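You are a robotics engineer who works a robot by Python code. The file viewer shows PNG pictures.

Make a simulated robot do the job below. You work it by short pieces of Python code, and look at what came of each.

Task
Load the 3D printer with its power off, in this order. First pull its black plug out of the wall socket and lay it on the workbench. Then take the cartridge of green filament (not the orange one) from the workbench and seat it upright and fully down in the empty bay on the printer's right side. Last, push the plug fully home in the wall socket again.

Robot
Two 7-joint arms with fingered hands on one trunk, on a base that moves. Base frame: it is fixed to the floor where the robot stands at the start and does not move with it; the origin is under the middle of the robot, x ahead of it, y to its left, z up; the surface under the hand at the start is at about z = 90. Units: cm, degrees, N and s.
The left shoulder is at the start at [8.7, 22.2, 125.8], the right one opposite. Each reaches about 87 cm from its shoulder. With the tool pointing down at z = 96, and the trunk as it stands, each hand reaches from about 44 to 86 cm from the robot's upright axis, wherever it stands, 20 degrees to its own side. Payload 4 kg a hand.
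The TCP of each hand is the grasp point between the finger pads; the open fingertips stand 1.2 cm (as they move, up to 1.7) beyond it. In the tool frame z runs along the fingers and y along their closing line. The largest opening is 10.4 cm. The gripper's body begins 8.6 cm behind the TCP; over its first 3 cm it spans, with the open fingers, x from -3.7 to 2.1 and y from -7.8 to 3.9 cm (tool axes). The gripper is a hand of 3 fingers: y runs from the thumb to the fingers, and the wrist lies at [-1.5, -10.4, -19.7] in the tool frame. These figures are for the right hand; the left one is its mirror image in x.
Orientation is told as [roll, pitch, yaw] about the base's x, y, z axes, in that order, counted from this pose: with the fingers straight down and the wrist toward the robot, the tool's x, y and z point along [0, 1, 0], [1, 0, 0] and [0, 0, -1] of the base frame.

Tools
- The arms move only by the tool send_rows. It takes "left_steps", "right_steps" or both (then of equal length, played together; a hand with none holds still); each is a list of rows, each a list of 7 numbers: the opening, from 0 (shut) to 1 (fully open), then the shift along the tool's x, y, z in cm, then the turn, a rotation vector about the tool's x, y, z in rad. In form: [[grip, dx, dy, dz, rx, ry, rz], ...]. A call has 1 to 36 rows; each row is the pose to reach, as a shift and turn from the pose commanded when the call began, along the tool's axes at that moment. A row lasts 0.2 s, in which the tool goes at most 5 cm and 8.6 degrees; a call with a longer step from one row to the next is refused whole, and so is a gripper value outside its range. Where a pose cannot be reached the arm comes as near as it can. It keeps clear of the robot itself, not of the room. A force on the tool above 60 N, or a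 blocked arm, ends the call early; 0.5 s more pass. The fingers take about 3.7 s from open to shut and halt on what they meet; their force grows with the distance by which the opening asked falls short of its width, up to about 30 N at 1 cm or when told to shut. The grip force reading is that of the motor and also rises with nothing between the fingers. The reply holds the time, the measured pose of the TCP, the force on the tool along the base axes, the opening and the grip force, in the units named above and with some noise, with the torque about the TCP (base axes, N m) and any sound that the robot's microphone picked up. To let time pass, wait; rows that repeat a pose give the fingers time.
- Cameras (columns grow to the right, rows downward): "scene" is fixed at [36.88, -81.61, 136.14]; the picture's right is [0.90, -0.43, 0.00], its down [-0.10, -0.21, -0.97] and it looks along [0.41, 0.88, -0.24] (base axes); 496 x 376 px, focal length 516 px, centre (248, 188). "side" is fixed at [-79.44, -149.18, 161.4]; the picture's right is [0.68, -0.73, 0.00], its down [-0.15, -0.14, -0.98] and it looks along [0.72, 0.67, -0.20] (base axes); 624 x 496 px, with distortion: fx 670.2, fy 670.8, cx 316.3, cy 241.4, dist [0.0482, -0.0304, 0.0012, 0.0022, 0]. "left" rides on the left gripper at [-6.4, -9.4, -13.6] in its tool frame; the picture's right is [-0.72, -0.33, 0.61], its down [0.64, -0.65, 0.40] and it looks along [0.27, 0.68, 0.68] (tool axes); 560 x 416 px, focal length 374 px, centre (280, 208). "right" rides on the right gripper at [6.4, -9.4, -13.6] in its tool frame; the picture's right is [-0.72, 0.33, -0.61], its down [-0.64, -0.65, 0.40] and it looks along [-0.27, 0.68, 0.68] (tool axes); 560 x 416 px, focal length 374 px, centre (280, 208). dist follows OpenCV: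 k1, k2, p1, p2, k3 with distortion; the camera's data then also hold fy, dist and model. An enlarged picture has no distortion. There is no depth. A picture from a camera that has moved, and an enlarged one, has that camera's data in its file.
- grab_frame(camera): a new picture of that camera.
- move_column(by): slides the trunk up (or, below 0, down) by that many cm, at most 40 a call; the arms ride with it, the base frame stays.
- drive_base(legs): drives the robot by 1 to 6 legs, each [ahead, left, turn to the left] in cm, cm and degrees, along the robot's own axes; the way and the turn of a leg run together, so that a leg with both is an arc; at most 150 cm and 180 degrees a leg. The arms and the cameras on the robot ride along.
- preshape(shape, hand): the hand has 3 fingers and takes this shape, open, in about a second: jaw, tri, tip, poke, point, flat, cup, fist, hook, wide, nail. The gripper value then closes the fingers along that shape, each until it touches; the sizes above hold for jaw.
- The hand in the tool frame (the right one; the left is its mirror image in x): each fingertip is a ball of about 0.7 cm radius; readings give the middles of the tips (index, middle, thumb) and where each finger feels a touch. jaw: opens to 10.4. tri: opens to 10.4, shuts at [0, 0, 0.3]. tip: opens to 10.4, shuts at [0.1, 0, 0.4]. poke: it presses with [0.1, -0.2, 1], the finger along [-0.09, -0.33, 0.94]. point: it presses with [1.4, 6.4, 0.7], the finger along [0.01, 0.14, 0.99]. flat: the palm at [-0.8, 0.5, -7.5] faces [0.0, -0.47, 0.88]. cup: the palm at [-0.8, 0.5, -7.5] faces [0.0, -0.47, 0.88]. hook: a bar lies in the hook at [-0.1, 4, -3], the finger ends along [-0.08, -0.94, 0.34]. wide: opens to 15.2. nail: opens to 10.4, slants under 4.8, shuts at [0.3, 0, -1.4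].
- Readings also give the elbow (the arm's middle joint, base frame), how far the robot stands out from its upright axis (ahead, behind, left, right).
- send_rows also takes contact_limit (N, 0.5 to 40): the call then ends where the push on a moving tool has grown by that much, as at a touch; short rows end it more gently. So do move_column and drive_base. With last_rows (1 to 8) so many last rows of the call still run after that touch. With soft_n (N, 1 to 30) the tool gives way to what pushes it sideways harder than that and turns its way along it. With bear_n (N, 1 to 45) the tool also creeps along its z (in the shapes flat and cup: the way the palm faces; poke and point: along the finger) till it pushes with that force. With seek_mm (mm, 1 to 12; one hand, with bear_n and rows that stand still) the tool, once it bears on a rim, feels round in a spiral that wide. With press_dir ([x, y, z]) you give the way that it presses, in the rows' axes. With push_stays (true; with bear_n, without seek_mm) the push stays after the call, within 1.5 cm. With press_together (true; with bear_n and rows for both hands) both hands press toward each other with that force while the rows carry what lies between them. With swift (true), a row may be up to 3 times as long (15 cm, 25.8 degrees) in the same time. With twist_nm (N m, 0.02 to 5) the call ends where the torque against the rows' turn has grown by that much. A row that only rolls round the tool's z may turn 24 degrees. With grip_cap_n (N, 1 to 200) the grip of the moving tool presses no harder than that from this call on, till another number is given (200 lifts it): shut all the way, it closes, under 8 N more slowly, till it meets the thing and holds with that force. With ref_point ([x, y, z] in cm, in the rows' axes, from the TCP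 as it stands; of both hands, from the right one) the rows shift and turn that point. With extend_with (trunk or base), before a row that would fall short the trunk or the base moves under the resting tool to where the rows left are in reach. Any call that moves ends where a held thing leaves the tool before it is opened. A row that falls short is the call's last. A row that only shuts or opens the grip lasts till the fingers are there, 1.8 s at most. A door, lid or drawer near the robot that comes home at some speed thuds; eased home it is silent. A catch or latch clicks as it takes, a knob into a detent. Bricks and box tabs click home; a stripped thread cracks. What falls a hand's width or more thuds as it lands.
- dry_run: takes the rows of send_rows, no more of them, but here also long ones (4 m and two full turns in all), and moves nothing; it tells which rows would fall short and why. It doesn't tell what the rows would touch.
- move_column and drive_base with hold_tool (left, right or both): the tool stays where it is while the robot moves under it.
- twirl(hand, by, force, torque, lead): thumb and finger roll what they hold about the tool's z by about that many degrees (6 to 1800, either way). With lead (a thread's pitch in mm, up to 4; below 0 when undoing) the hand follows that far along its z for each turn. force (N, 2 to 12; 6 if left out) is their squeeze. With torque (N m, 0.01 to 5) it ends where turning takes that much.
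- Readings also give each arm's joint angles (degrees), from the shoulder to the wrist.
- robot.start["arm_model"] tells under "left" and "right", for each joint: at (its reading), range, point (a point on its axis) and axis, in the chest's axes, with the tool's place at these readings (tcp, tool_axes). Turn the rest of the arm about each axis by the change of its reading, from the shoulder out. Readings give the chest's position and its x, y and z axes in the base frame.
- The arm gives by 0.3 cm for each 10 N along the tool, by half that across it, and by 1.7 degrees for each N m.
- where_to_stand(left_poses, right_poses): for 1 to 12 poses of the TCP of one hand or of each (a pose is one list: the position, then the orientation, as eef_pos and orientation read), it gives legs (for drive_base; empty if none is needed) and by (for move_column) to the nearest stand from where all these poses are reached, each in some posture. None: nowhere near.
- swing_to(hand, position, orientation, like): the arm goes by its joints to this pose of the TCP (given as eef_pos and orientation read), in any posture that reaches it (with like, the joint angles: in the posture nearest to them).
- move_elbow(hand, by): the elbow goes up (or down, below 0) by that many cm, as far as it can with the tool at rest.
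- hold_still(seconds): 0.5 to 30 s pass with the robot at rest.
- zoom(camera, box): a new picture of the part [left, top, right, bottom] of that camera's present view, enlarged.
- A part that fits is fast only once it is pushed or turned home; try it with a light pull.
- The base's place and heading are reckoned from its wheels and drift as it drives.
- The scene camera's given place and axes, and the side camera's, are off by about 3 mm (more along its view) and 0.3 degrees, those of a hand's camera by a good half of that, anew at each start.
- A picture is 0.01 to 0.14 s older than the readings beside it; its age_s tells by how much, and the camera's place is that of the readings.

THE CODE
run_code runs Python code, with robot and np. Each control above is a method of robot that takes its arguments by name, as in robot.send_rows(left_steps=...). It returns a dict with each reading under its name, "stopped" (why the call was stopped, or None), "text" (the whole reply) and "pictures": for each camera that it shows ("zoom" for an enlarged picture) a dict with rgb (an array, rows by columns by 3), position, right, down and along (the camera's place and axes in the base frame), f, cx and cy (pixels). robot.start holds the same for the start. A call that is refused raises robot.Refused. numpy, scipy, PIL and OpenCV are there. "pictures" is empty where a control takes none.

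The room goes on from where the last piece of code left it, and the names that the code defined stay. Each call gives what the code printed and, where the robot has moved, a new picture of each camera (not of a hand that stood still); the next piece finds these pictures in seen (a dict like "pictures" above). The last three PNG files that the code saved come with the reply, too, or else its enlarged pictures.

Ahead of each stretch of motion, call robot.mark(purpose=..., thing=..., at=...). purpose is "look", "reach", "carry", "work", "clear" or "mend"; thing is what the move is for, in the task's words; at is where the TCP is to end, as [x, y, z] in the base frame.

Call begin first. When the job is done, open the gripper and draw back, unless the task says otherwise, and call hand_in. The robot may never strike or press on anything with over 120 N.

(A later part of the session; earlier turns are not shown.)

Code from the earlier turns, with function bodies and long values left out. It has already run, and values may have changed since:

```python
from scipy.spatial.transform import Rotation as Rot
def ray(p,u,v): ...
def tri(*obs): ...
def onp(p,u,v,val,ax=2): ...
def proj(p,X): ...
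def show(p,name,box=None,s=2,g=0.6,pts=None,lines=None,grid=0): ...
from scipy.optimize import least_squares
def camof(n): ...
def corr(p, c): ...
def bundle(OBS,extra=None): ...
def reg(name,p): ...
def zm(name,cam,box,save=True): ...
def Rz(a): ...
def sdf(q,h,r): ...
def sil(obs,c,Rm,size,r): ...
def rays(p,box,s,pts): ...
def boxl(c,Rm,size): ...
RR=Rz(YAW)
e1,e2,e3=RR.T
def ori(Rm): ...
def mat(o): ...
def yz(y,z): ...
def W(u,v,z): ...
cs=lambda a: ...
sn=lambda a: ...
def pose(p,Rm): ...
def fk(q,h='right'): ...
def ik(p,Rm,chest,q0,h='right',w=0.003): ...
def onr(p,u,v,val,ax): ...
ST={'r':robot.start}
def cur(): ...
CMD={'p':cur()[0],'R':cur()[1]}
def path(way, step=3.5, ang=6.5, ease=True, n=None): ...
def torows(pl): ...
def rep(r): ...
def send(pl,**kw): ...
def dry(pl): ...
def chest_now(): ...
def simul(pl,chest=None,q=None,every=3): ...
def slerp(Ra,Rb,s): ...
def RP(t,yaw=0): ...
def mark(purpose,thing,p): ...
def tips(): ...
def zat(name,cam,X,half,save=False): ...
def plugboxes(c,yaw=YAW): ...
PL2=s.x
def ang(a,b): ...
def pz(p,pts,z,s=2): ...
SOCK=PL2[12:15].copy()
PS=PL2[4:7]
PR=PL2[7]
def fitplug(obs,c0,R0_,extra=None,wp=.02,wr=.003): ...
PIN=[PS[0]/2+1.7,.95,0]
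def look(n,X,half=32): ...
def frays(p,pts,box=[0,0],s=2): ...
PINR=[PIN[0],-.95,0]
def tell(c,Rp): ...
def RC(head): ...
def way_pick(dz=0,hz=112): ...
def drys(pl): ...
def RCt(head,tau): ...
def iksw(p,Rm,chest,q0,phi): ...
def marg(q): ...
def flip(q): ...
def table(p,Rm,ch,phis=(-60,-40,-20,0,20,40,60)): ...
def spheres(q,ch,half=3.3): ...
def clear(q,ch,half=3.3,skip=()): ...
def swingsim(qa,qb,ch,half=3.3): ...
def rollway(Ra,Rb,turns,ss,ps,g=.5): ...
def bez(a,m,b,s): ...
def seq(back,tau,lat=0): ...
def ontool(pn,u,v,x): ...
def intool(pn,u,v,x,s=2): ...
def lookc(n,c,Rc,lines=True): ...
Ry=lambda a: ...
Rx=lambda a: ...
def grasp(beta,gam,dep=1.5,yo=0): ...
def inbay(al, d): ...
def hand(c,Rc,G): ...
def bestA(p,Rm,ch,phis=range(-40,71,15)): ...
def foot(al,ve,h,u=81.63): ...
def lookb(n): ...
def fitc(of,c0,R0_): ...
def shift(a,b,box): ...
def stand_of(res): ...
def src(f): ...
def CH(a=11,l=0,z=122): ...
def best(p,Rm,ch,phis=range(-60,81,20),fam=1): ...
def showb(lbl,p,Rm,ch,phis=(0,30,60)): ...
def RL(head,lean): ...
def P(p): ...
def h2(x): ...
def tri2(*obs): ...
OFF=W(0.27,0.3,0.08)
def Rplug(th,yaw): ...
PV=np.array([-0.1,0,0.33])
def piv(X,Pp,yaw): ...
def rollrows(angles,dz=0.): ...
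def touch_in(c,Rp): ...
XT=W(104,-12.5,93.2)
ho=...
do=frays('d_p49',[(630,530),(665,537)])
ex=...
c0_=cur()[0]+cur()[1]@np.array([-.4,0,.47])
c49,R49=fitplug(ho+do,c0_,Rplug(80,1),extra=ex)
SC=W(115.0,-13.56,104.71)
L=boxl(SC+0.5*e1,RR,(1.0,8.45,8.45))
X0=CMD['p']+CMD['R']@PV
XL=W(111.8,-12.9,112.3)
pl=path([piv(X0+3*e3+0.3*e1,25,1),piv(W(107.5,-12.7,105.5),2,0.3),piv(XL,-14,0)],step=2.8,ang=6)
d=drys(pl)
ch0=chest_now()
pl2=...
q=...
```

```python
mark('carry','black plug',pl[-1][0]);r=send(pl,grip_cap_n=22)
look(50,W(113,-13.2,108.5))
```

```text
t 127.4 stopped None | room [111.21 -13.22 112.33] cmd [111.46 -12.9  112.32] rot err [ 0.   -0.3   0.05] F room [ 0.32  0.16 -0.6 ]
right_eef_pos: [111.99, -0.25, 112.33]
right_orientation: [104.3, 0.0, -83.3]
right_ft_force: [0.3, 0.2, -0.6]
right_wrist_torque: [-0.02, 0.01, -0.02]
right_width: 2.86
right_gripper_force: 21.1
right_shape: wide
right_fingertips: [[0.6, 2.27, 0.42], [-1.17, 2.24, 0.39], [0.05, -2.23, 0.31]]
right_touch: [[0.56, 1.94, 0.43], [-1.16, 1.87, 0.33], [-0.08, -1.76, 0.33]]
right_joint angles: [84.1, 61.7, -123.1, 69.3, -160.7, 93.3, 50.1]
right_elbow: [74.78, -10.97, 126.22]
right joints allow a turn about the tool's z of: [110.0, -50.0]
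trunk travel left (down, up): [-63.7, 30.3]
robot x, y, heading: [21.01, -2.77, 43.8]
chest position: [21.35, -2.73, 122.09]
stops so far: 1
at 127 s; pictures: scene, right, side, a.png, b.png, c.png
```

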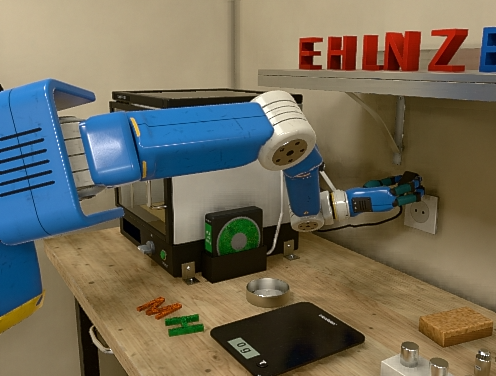

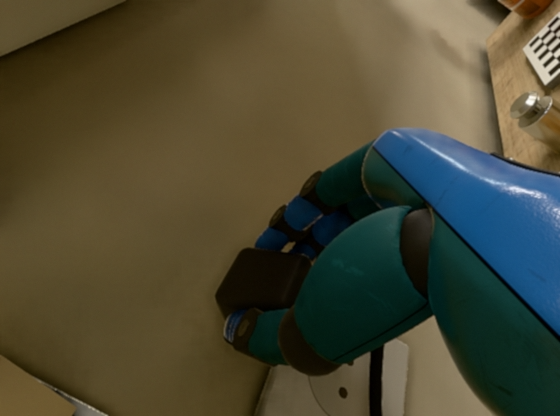

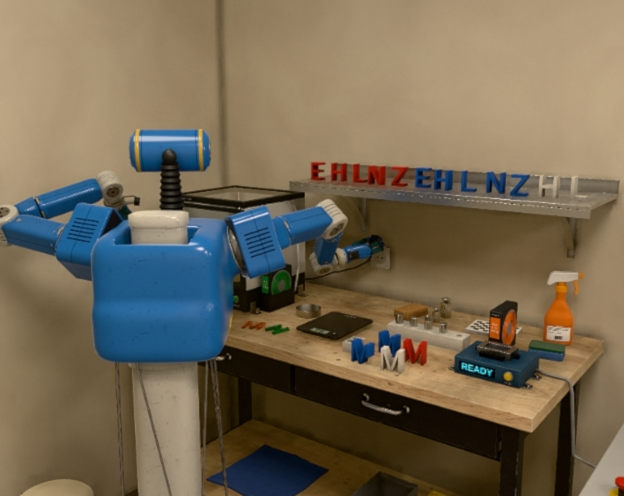

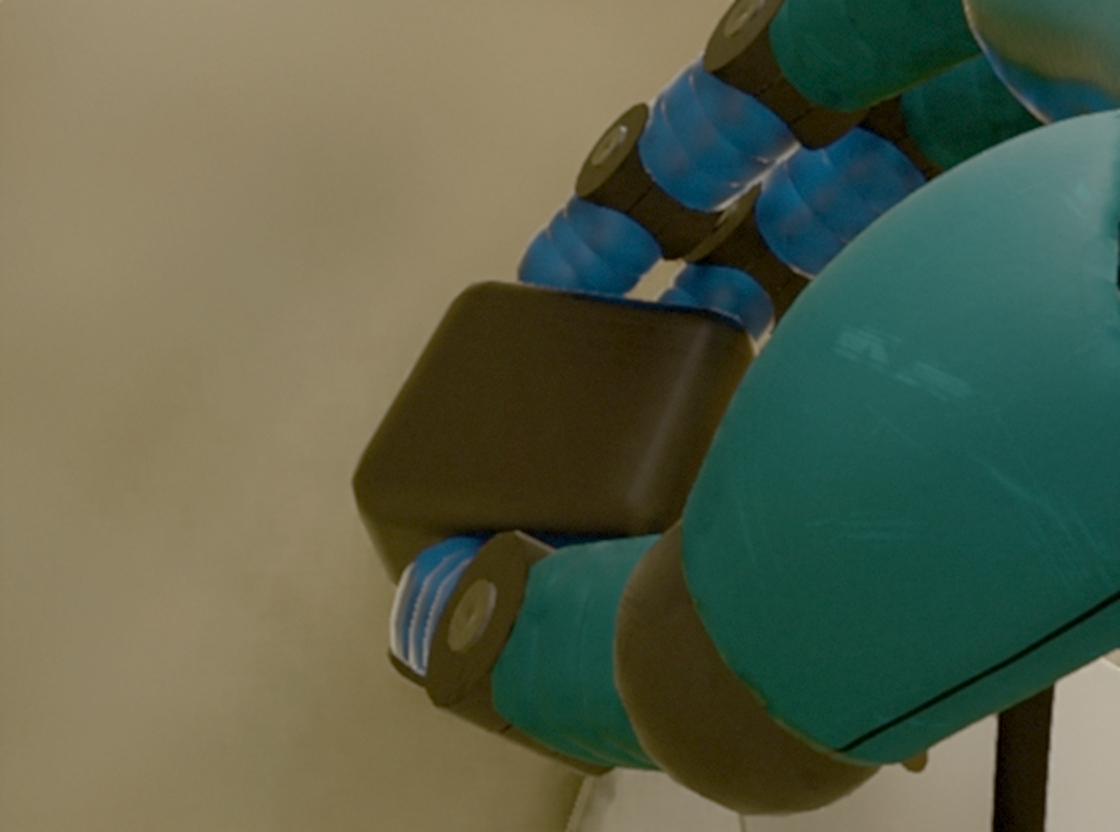

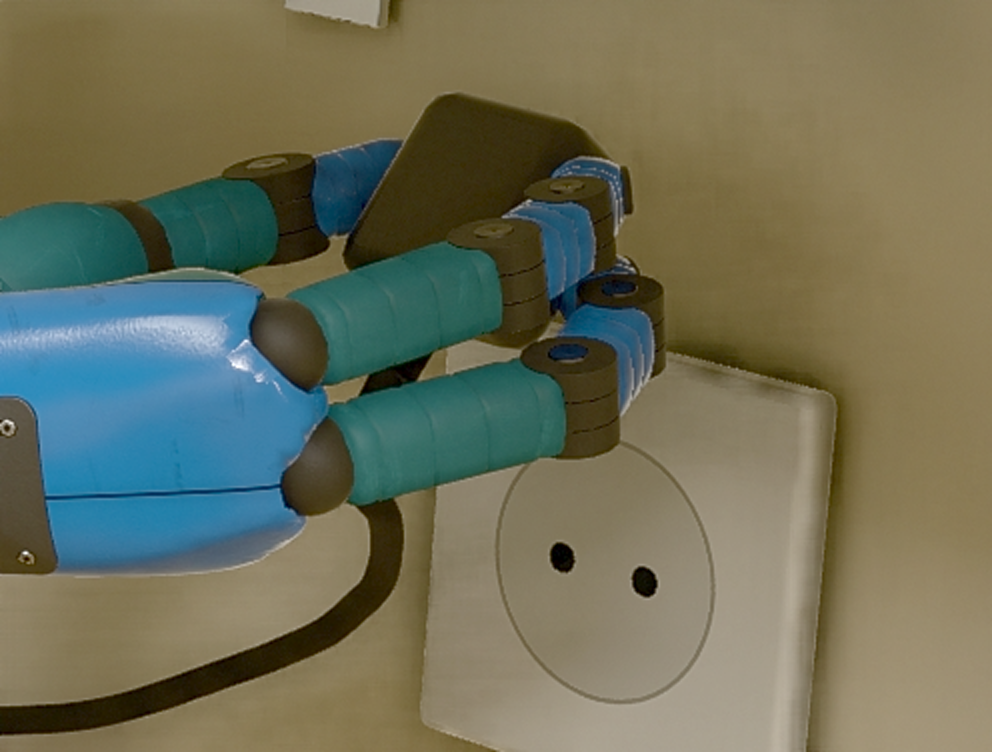

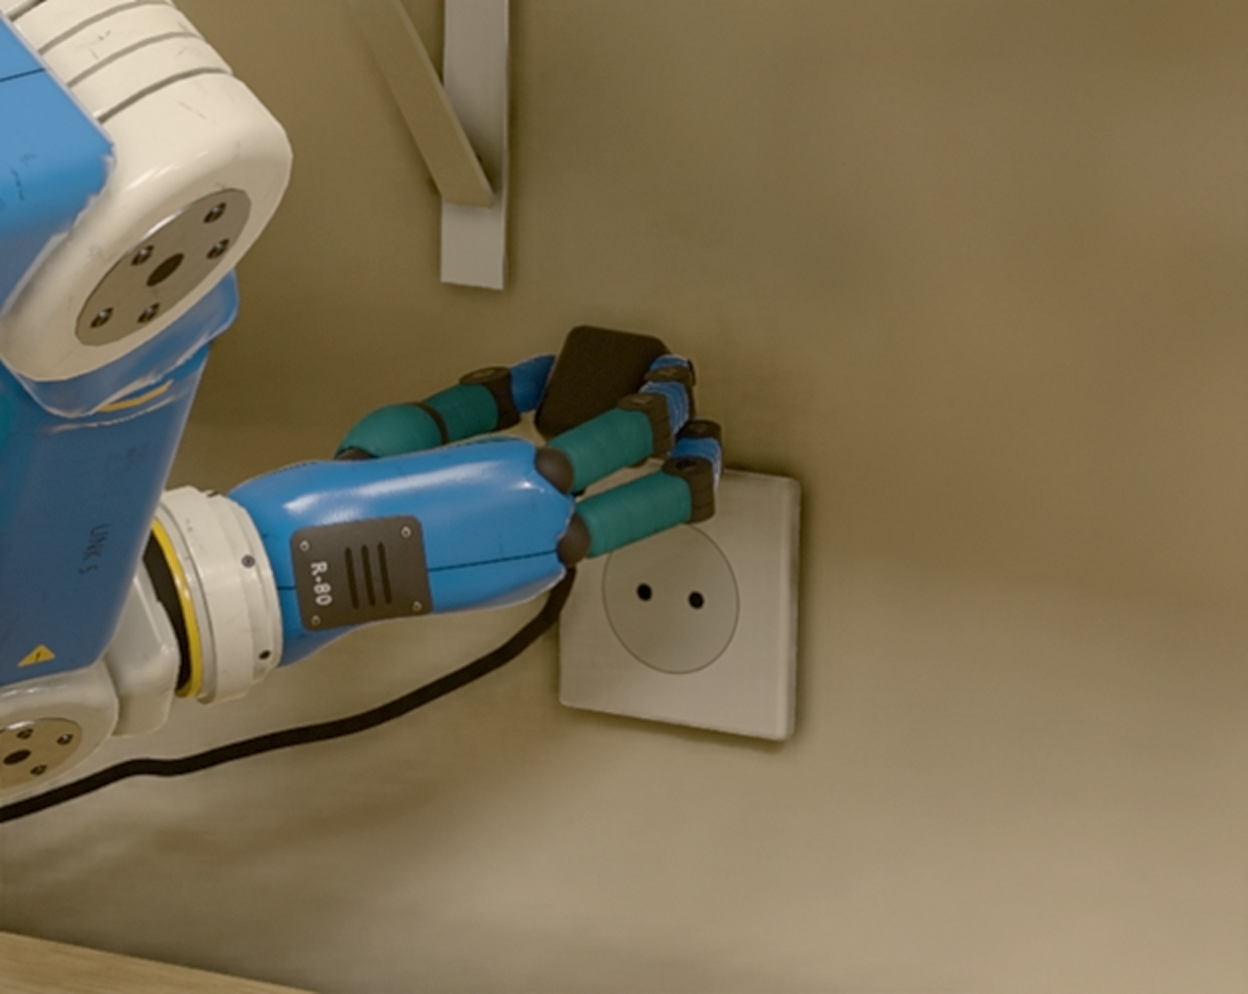

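```python
ho=rays('r_p50',[0,0],2,[(492,282),(570,291),(660,302),(715,313),(742,330),(460,295),(420,357),(378,428),(353,482),(363,525),(388,570)])
so=frays('s_p50',[(455,93),(500,102),(560,119),(590,138),(430,103),(400,145),(360,215),(344,255),(515,346)])
do=frays('d_p50',[(585,326),(650,336),(563,341),(538,415)])
c0_=cur()[0]+cur()[1]@np.array([-.5,0.1,.3])
cf,Rf=fitplug(so+do,c0_,Rplug(40,0),wp=.03,wr=.01);tell(cf,Rf)
chh,Rh=fitplug(ho,c0_,Rplug(40,0),wp=.05,wr=.005);tell(chh,Rh)
c50,R50=fitplug(ho+so+do,c0_,Rplug(40,0));tell(c50,R50);touch_in(c50,R50)
zm('r_k50','right',[240,280,424,416],False)
S_=SC+OFF
show('r_k50','a',g=.7,lines=boxl(S_+0.42*e1,RR,(0.85,8.3,8.3)),pts=[S_+.95*e2,S_-.95*e2])
show('s_p50','b',lines=boxl(c50-OFF,R50,PS),pts=list(tips()-OFF)+[c50-OFF+R50@np.array(x) for x in (PIN,PINR)])
```

```text
res [ 0.02  0.03 -0.03 -0.   -0.03  0.03  0.03 -0.02 -0.08 -0.02 -0.07  0.02
 -0.06 -0.01  0.   -0.   -0.01 -0.01  0.02]
centre [111.22 -13.26 111.9 ] pins [array([113.44, -12.19, 110.09]), array([113.53, -14.09, 110.08])] top edge [array([113.33, -11.46, 112.72]), array([113.49, -14.86, 112.7 ])] ypr [ 2.72  0.43 38.6 ]
in tool [-0.42  0.04 -0.09] tips in plug [[-0.6  -2.23  0.97]
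 [ 0.8  -2.23 -0.12]
 [-0.04  2.26  0.66]]
res [ 0.01  0.02  0.03 -0.01 -0.02 -0.01 -0.01  0.   -0.02  0.    0.02  0.01
  0.01  0.01  0.01  0.   -0.01]
centre [111.75 -13.16 112.13] pins [array([114.  , -12.27, 110.26]), array([113.91, -14.17, 110.22])] top edge [array([114.03, -11.57, 112.9 ]), array([113.88, -14.97, 112.83])] ypr [-2.59  1.17 40.48]
in tool [-0.33 -0.06  0.47] tips in plug [[-0.74 -2.32  0.6 ]
 [ 0.69 -2.31 -0.45]
 [-0.45  2.16 -0.01]]
res [-0.06 -0.02  0.08  0.09 -0.03  0.02  0.12  0.2   0.2   0.08  0.11 -0.08
 -0.09 -0.08 -0.05 -0.08  0.02  0.05  0.03  0.11 -0.12 -0.08 -0.06 -0.14
 -0.    0.01  0.    0.01 -0.02 -0.03]
centre [111.47 -13.01 111.96] pins [array([114.02, -12.6 , 110.33]), array([113.69, -14.47, 110.45])] top edge [array([113.84, -11.64, 112.88]), array([113.25, -14.98, 113.1 ])] ypr [-10.03  -3.64  32.97]
in tool [-0.42 -0.21  0.16] tips in plug [[-0.12 -2.5   0.98]
 [ 1.14 -2.29 -0.24]
 [-0.61  1.96  0.34]]
touch in plug [[-0.15 -2.17  0.95]
 [ 1.03 -1.94 -0.29]
 [-0.42  1.52  0.29]]
at 127 s; pictures: a.png, b.png
```

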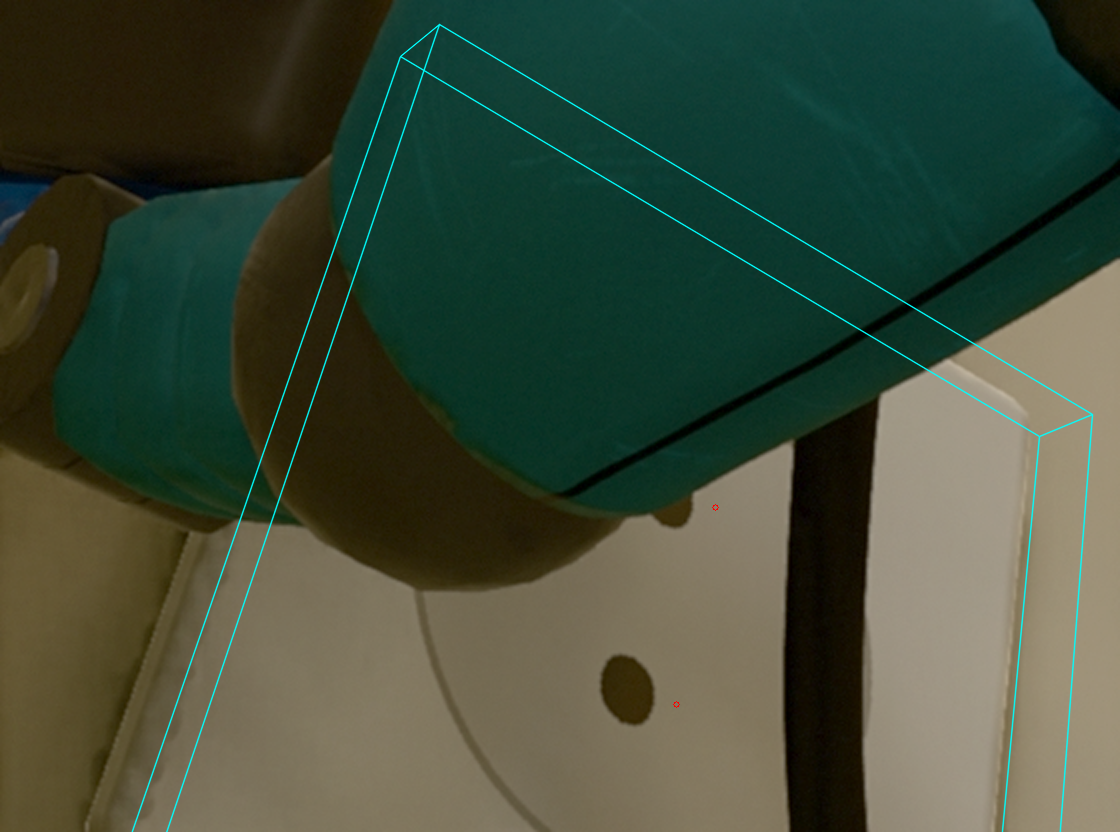

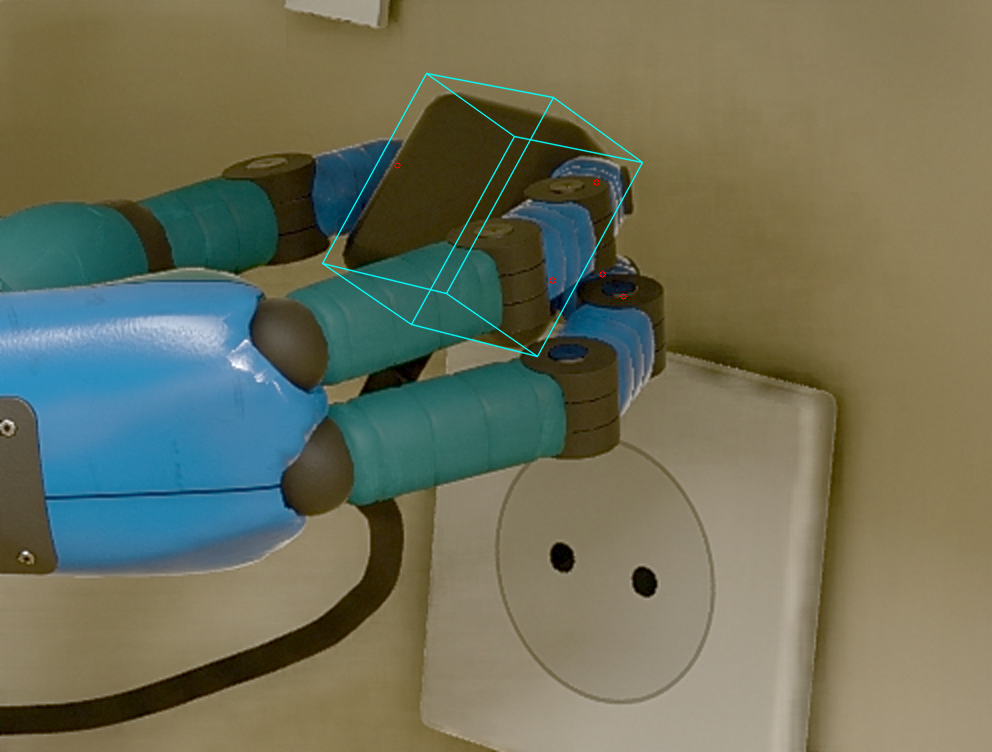

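```python
def fitall(hand,fixed,c0,R0_,hpts=(),fpts=(),hsock=(),wr=.004,prior=True):
    # hand: hand-camera silhouette rays (odom); fixed: raw fixed-camera rays (true). Returns true centre, R, offset odom-true
    pc,Rc=cur()
    def g(x): return c0+x[:3],R0_@Rot.from_rotvec(np.radians(x[3:6])).as_matrix(),OFF+x[6:]
    def pr(X,o,d): X=X-o;return X-d*(X@d)
    def f(x):
        c,Rm,of=g(x);r_=[sil(hand,c+of,Rm,PS,PR),sil(fixed,c,Rm,PS,PR)+0.03,x[:3]*.01,x[3:6]*wr,x[6:]*.03]
        for (o,d),q_ in hpts: r_.append(1.5*pr(c+of+Rm@np.array(q_),o,d))
        for (o,d),q_ in fpts: r_.append(1.5*pr(c+Rm@np.array(q_),o,d))
        for (o,d),X in hsock: r_.append(1.5*pr(X+of,o,d))
        if prior: r_+= [[.3*((c+of-pc)@Rc[:,1])],1.0*np.cross(Rm[:,1],-Rc[:,1])]
        return np.concatenate(r_)
    s=least_squares(f,np.zeros(9));c,Rm,of=g(s.x)
    print('rms',round(np.sqrt(np.mean(s.fun**2)),3),'max',round(np.abs(s.fun).max(),2),'off',of@RR)
    print('centre-socket',(c-SC)@RR,'pins-socket',[(c+Rm@np.array(x)-SC)@RR for x in (PIN,PINR)],'yaw,roll,pitch',Rot.from_matrix(RR.T@Rm).as_euler('ZXY',degrees=True),'in tool',(c+of-pc)@Rc)
    return c,Rm,of
so=rays('s_p50',[0,0],2,[(455,93),(500,102),(560,119),(590,138),(430,103),(400,145),(360,215),(344,255),(515,346)])
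do=rays('d_p50',[0,0],2,[(585,326),(650,336),(563,341),(538,415)])
hs=[(rays('r_k50',[0,0],2,[(627.5,689.5)])[0],SC+.95*e2),(rays('r_k50',[0,0],2,[(669,498)])[0],SC-.95*e2)]
c50,R50,of50=fitall(ho,so+do,cf-OFF,Rplug(40,0),hsock=hs);touch_in(c50+of50,R50)
print('holes',tri2(('s_p50',562,557),('d_p50',644.5,592))[0]@RR,tri2(('s_p50',644,581.5),('d_p50',696.5,600.5))[0]@RR)
```

```text
rms 0.024 max 0.08 off [0.76 0.19 0.31]
centre-socket [-3.91  0.13  7.1 ] pins-socket [array([-1.62,  1.14,  5.34]), array([-1.58, -0.76,  5.32])] yaw,roll,pitch [ 1.04  0.56 37.43] in tool [-0.36  0.02  0.57]
touch in plug [[-0.85 -1.91  0.46]
 [ 0.44 -1.86 -0.69]
 [-0.34  1.79 -0.01]]
holes [115.01 -12.6  104.7 ] [114.95 -14.54 104.71]
at 127 s; pictures: none, as the robot has not moved
```

```python
OFF=of50
X0=CMD['p']+CMD['R']@PV
La=3.18;th0=37.4
Xc=X0+2.0*e1-0.93*e3   # pivot when the pins touch the ledge
def arc(th): return Xc-(La*cs(th)-La*cs(th0))*e1+(La*sn(th)-La*sn(th0))*e3
pl=[piv(X0+0.4*e1,-14,0),piv(X0+1.2*e1-0.1*e3,-14,0),piv(X0+1.85*e1-0.35*e3,-14,0),piv(Xc+0.2*e3,-14,0)]
for th,Pp in [(34,-13),(29,-11),(23,-8),(17,-4.5),(11,-1),(5,2.5),(0,5.5),(-3,7.2),(-4,8)]: pl.append(piv(arc(th),Pp,0))
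d=drys(pl);print(d)
if 'every row' in d:
    mark('mend','black plug',pl[-1][0]);r=send(pl,grip_cap_n=14,contact_limit=14)
    look(51,W(113,-13.2,107.5))
```

```text
every row is in reach
t 130.5 stopped None | room [112.34 -13.08 109.78] cmd [112.84 -12.9  109.36] rot err [-0.   -1.1  -0.15] F room [-3.05 -1.15  5.5 ]
right_eef_pos: [113.1, 0.02, 109.78]
right_orientation: [83.1, 0.0, -83.5]
right_ft_force: [-2.9, -1.5, 5.5]
right_wrist_torque: [0.0, -0.12, 0.03]
right_width: 3.01
right_gripper_force: 14.7
right_shape: wide
right_fingertips: [[0.62, 2.21, 0.4], [-1.06, 2.29, 0.34], [0.32, -2.24, 0.32]]
right_touch: [[0.58, 1.85, 0.31], [-1.1, 1.78, 0.42], [0.19, -1.86, 0.32]]
right_joint angles: [87.6, 65.7, -120.2, 72.2, -149.2, 82.8, 31.1]
right_elbow: [74.67, -11.94, 128.33]
right joints allow a turn about the tool's z of: [150.0, -50.0]
trunk travel left (down, up): [-63.7, 30.3]
robot x, y, heading: [21.01, -2.78, 43.8]
chest position: [20.96, -2.72, 122.15]
stops so far: 1
at 131 s; pictures: scene, right, side, a.png, b.png, c.png
```

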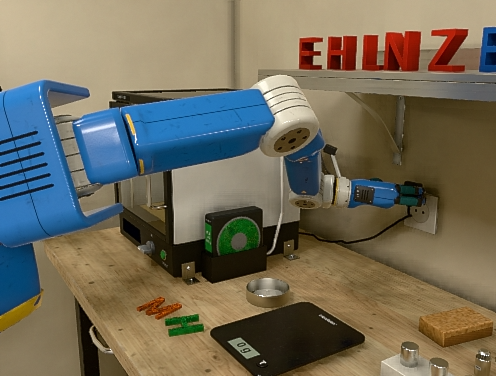

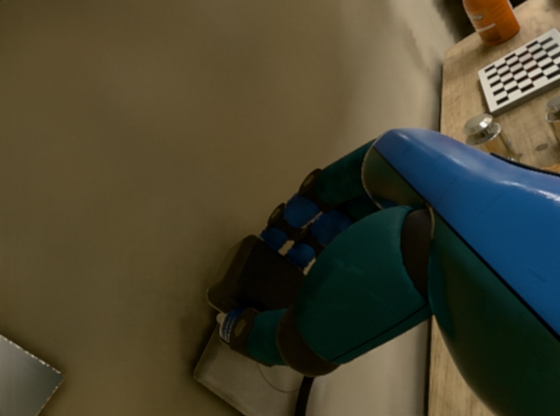

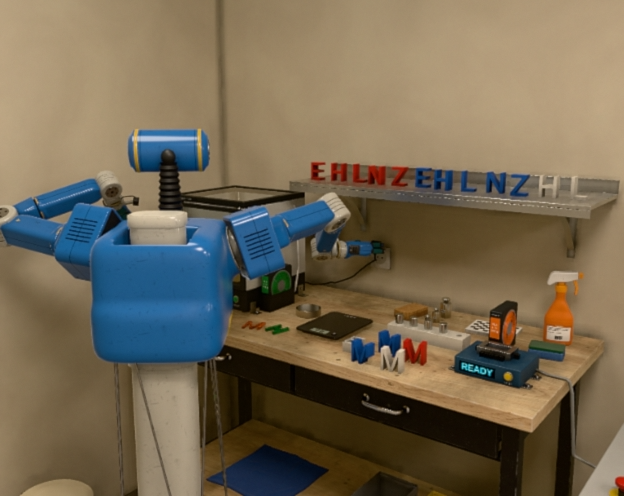

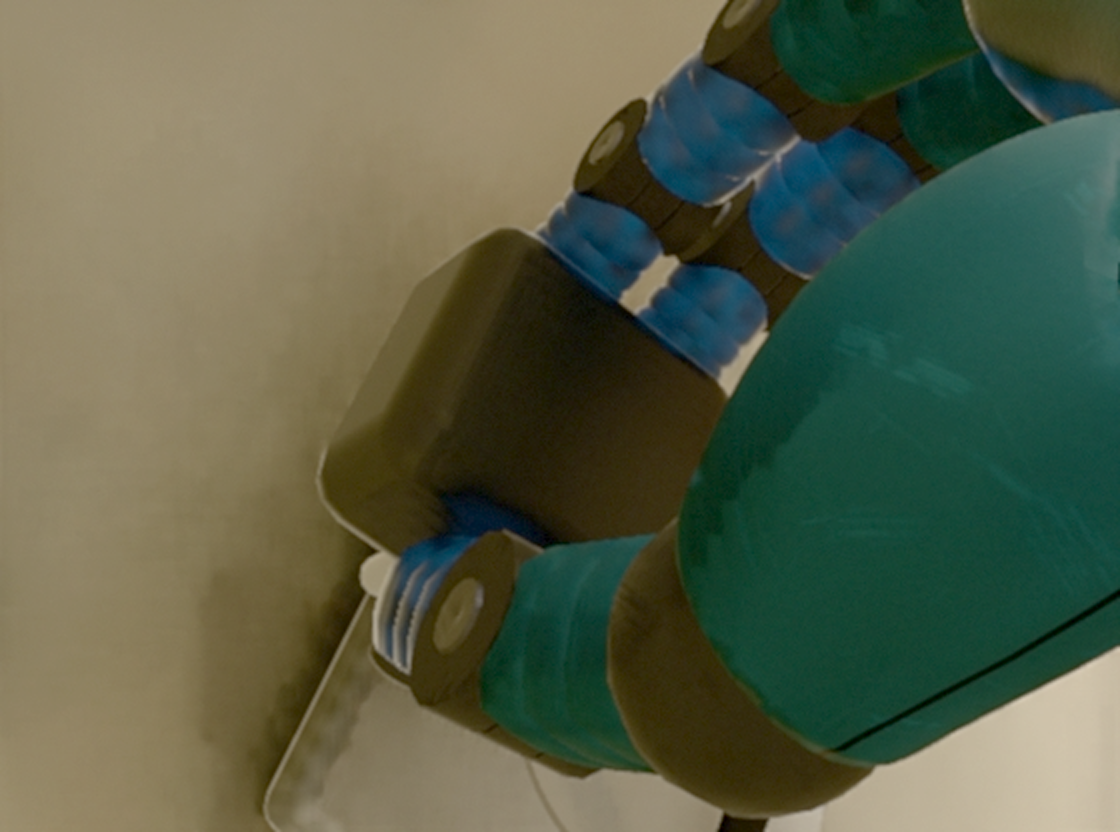

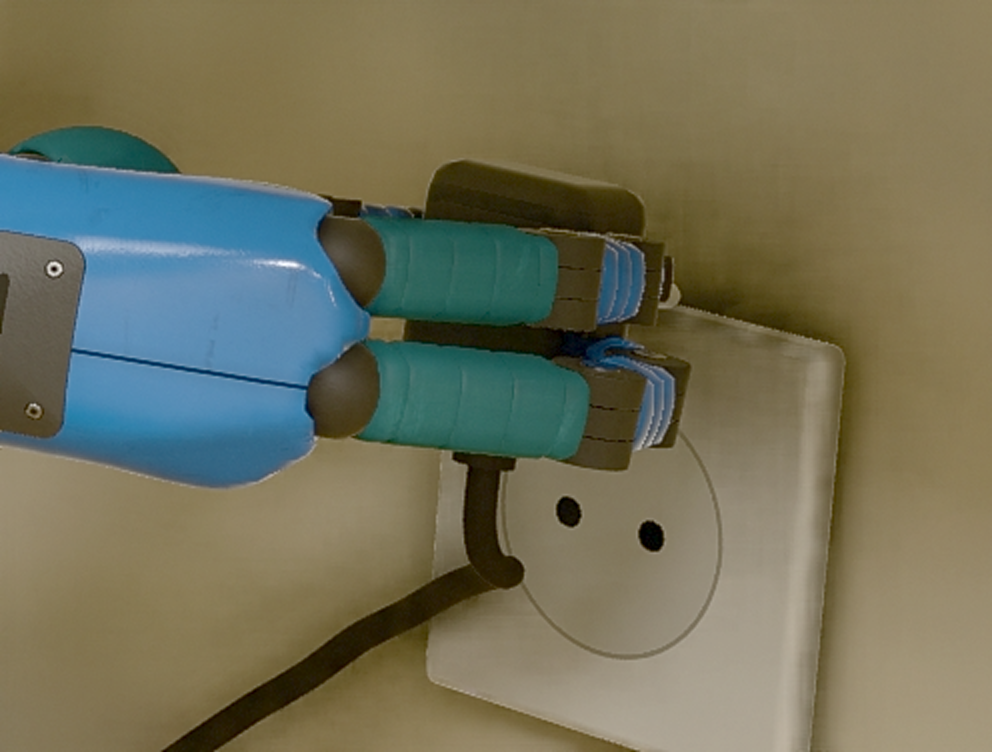

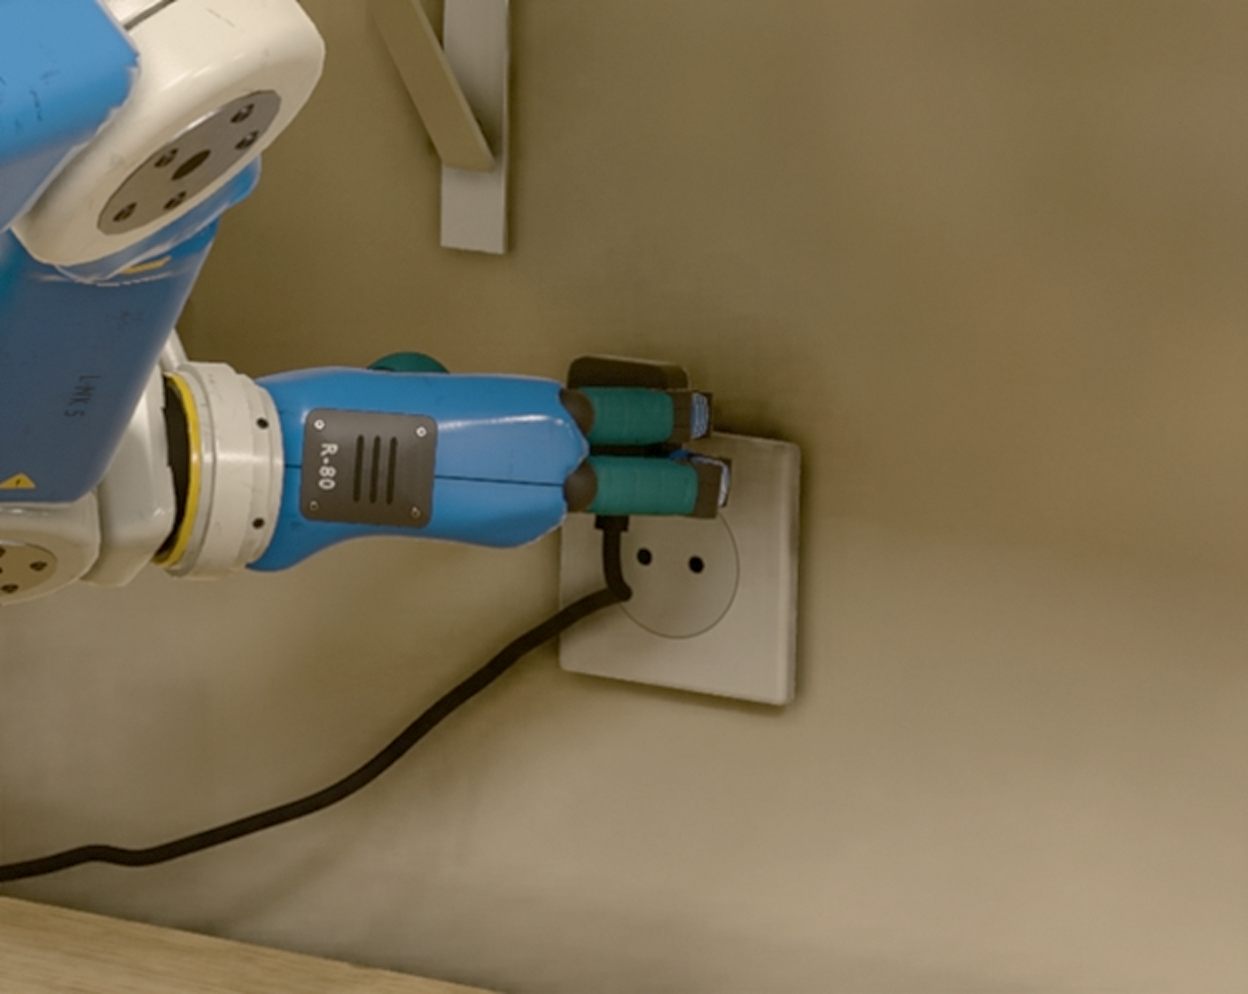

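```python
ho=rays('r_p51',[0,0],2,[(505,229),(535,234),(580,272),(650,325),(715,379),(470,246),(418,286),(380,350),(340,417),(319,475),(330,512),(375,545)])
so=rays('s_p51',[0,0],2,[(465,159),(540,172),(610,185),(638,197),(645,218),(435,173),(426,205),(405,333)])
do=rays('d_p51',[0,0],2,[(590,355),(660,361),(685,372),(569,372)])
hp=[(rays('r_p51',[0,0],2,[(380,577)])[0],PIN)]
fp=[(rays('s_p51',[0,0],2,[(669,296)])[0],PINR)]
c51,R51,of51=fitall(ho,so+do,cur()[0]+cur()[1]@np.array([-.2,0,.5])-OFF,Rplug(4,0),hpts=hp,fpts=fp);touch_in(c51+of51,R51)
for a,b in [((484,463),(611,526)),((512,574),(622,593))]: print((tri2(('s_p51',*a),('d_p51',*b))[0]-SC)@RR)
zat('s_c51','scene',W(112,-3,99),62);zat('d_c51','side',W(112,-3,99),50)
show('s_c51','b');show('d_c51','c',g=.7);zm('r_c51','right',[120,200,412,416],False);show('r_c51','a')
```

```text
rms 0.016 max 0.05 off [0.51 0.33 0.11]
centre-socket [-2.69  0.18  4.94] pins-socket [array([0.16, 1.16, 4.45]), array([ 0.18, -0.74,  4.47])] yaw,roll,pitch [ 0.62 -0.33  9.48] in tool [ 0.04 -0.03  0.47]
touch in plug [[-0.21 -1.88  0.52]
 [-0.03 -1.8  -1.15]
 [-0.14  1.83  0.16]]
[-3.31  0.2   1.64]
[-1.64  0.77 -0.89]
at 131 s; pictures: b.png, c.png, a.png
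```

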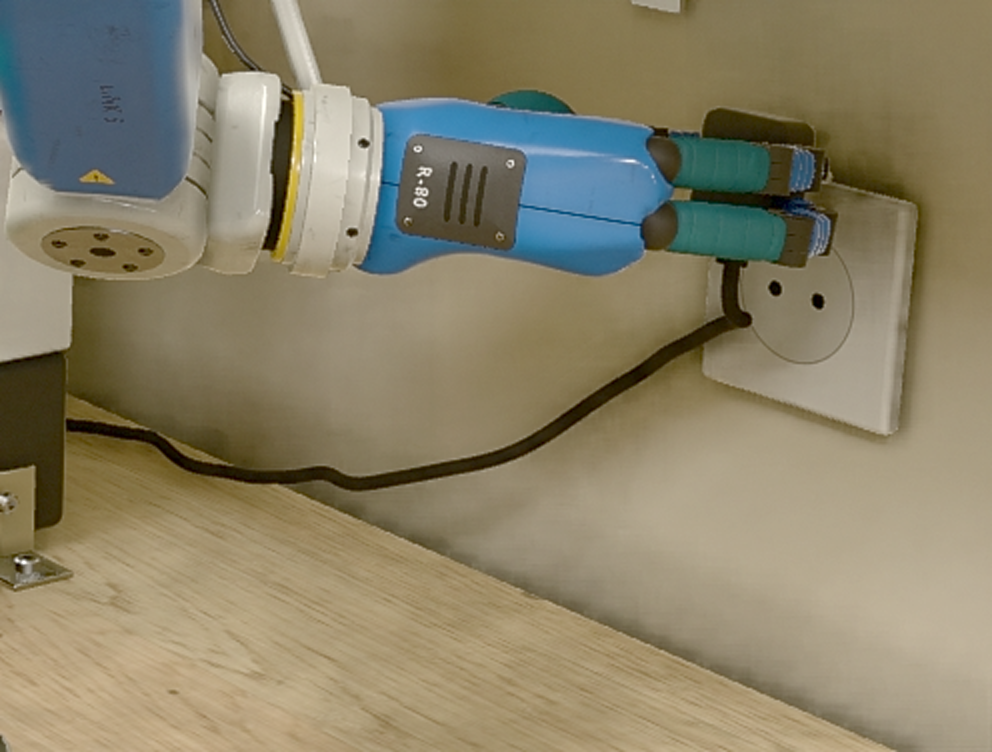

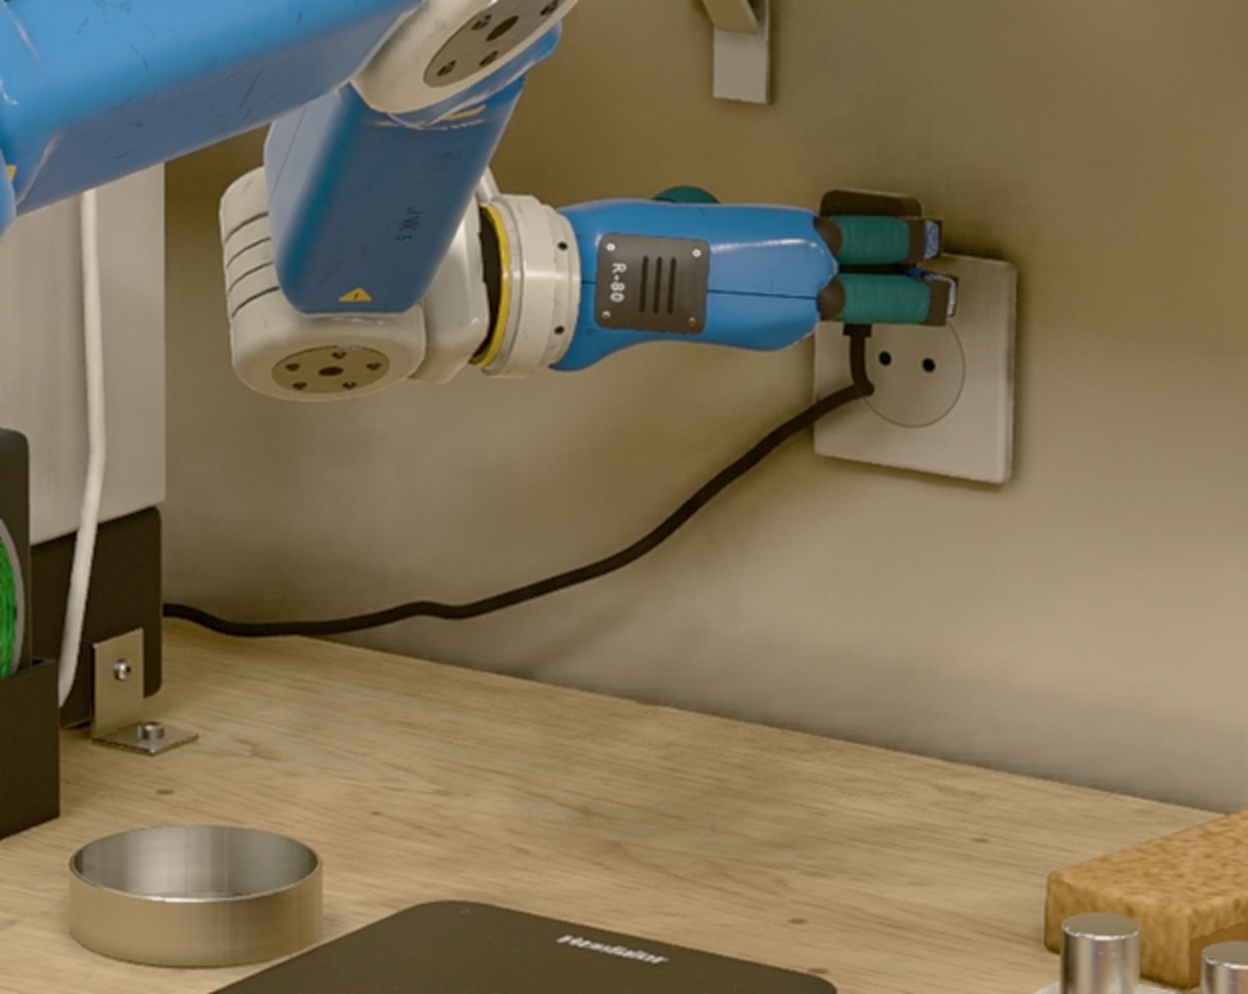

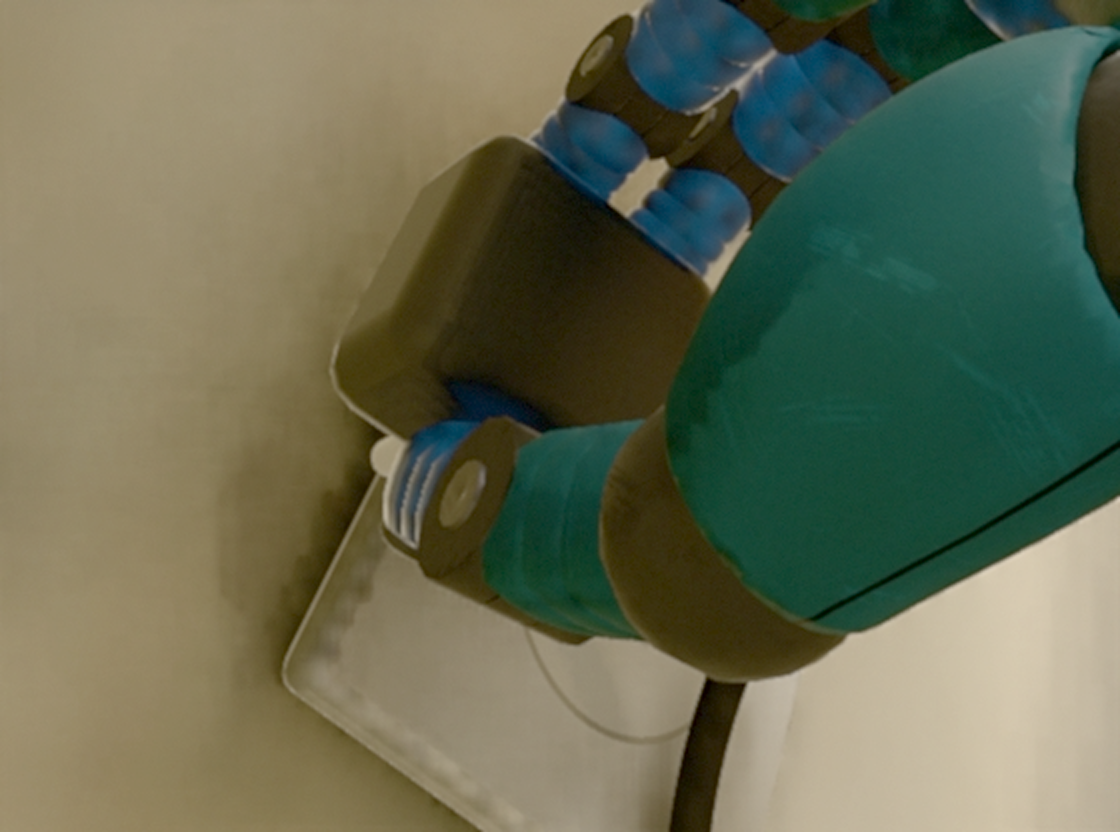

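```python
X0=CMD['p']+CMD['R']@PV
pl=[piv(X0+f_*(0.08*e1-0.1*e3),8+12*f_,0) for f_ in (.12,.38,.68,.9,1)]
r=send(pl,contact_limit=12)
look(52,W(113,-13.2,107.5))
```

```text
t 132.3 stopped None | room [112.41 -13.03 109.88] cmd [112.96 -12.9  109.32] rot err [-0.1  -0.7   0.15] F room [-1.44 -0.24  5.9 ]
right_eef_pos: [113.16, 0.07, 109.88]
right_orientation: [70.7, -0.1, -83.2]
right_ft_force: [-1.4, -0.4, 5.9]
right_wrist_torque: [0.04, -0.12, 0.01]
right_width: 3.05
right_gripper_force: 13.9
right_shape: wide
right_fingertips: [[0.71, 2.19, 0.38], [-1.0, 2.4, 0.42], [0.14, -2.35, 0.34]]
right_touch: [[0.63, 1.75, 0.33], [-1.11, 1.89, 0.43], [0.02, -1.82, 0.29]]
right_joint angles: [90.8, 68.5, -118.3, 72.9, -140.4, 78.8, 17.0]
right_elbow: [74.56, -13.33, 130.06]
right joints allow a turn about the tool's z of: [360.0, -50.0]
trunk travel left (down, up): [-63.7, 30.3]
robot x, y, heading: [21.01, -2.77, 43.8]
chest position: [20.96, -2.71, 122.15]
stops so far: 1
at 132 s; pictures: scene, right, side, a.png, b.png, c.png
```

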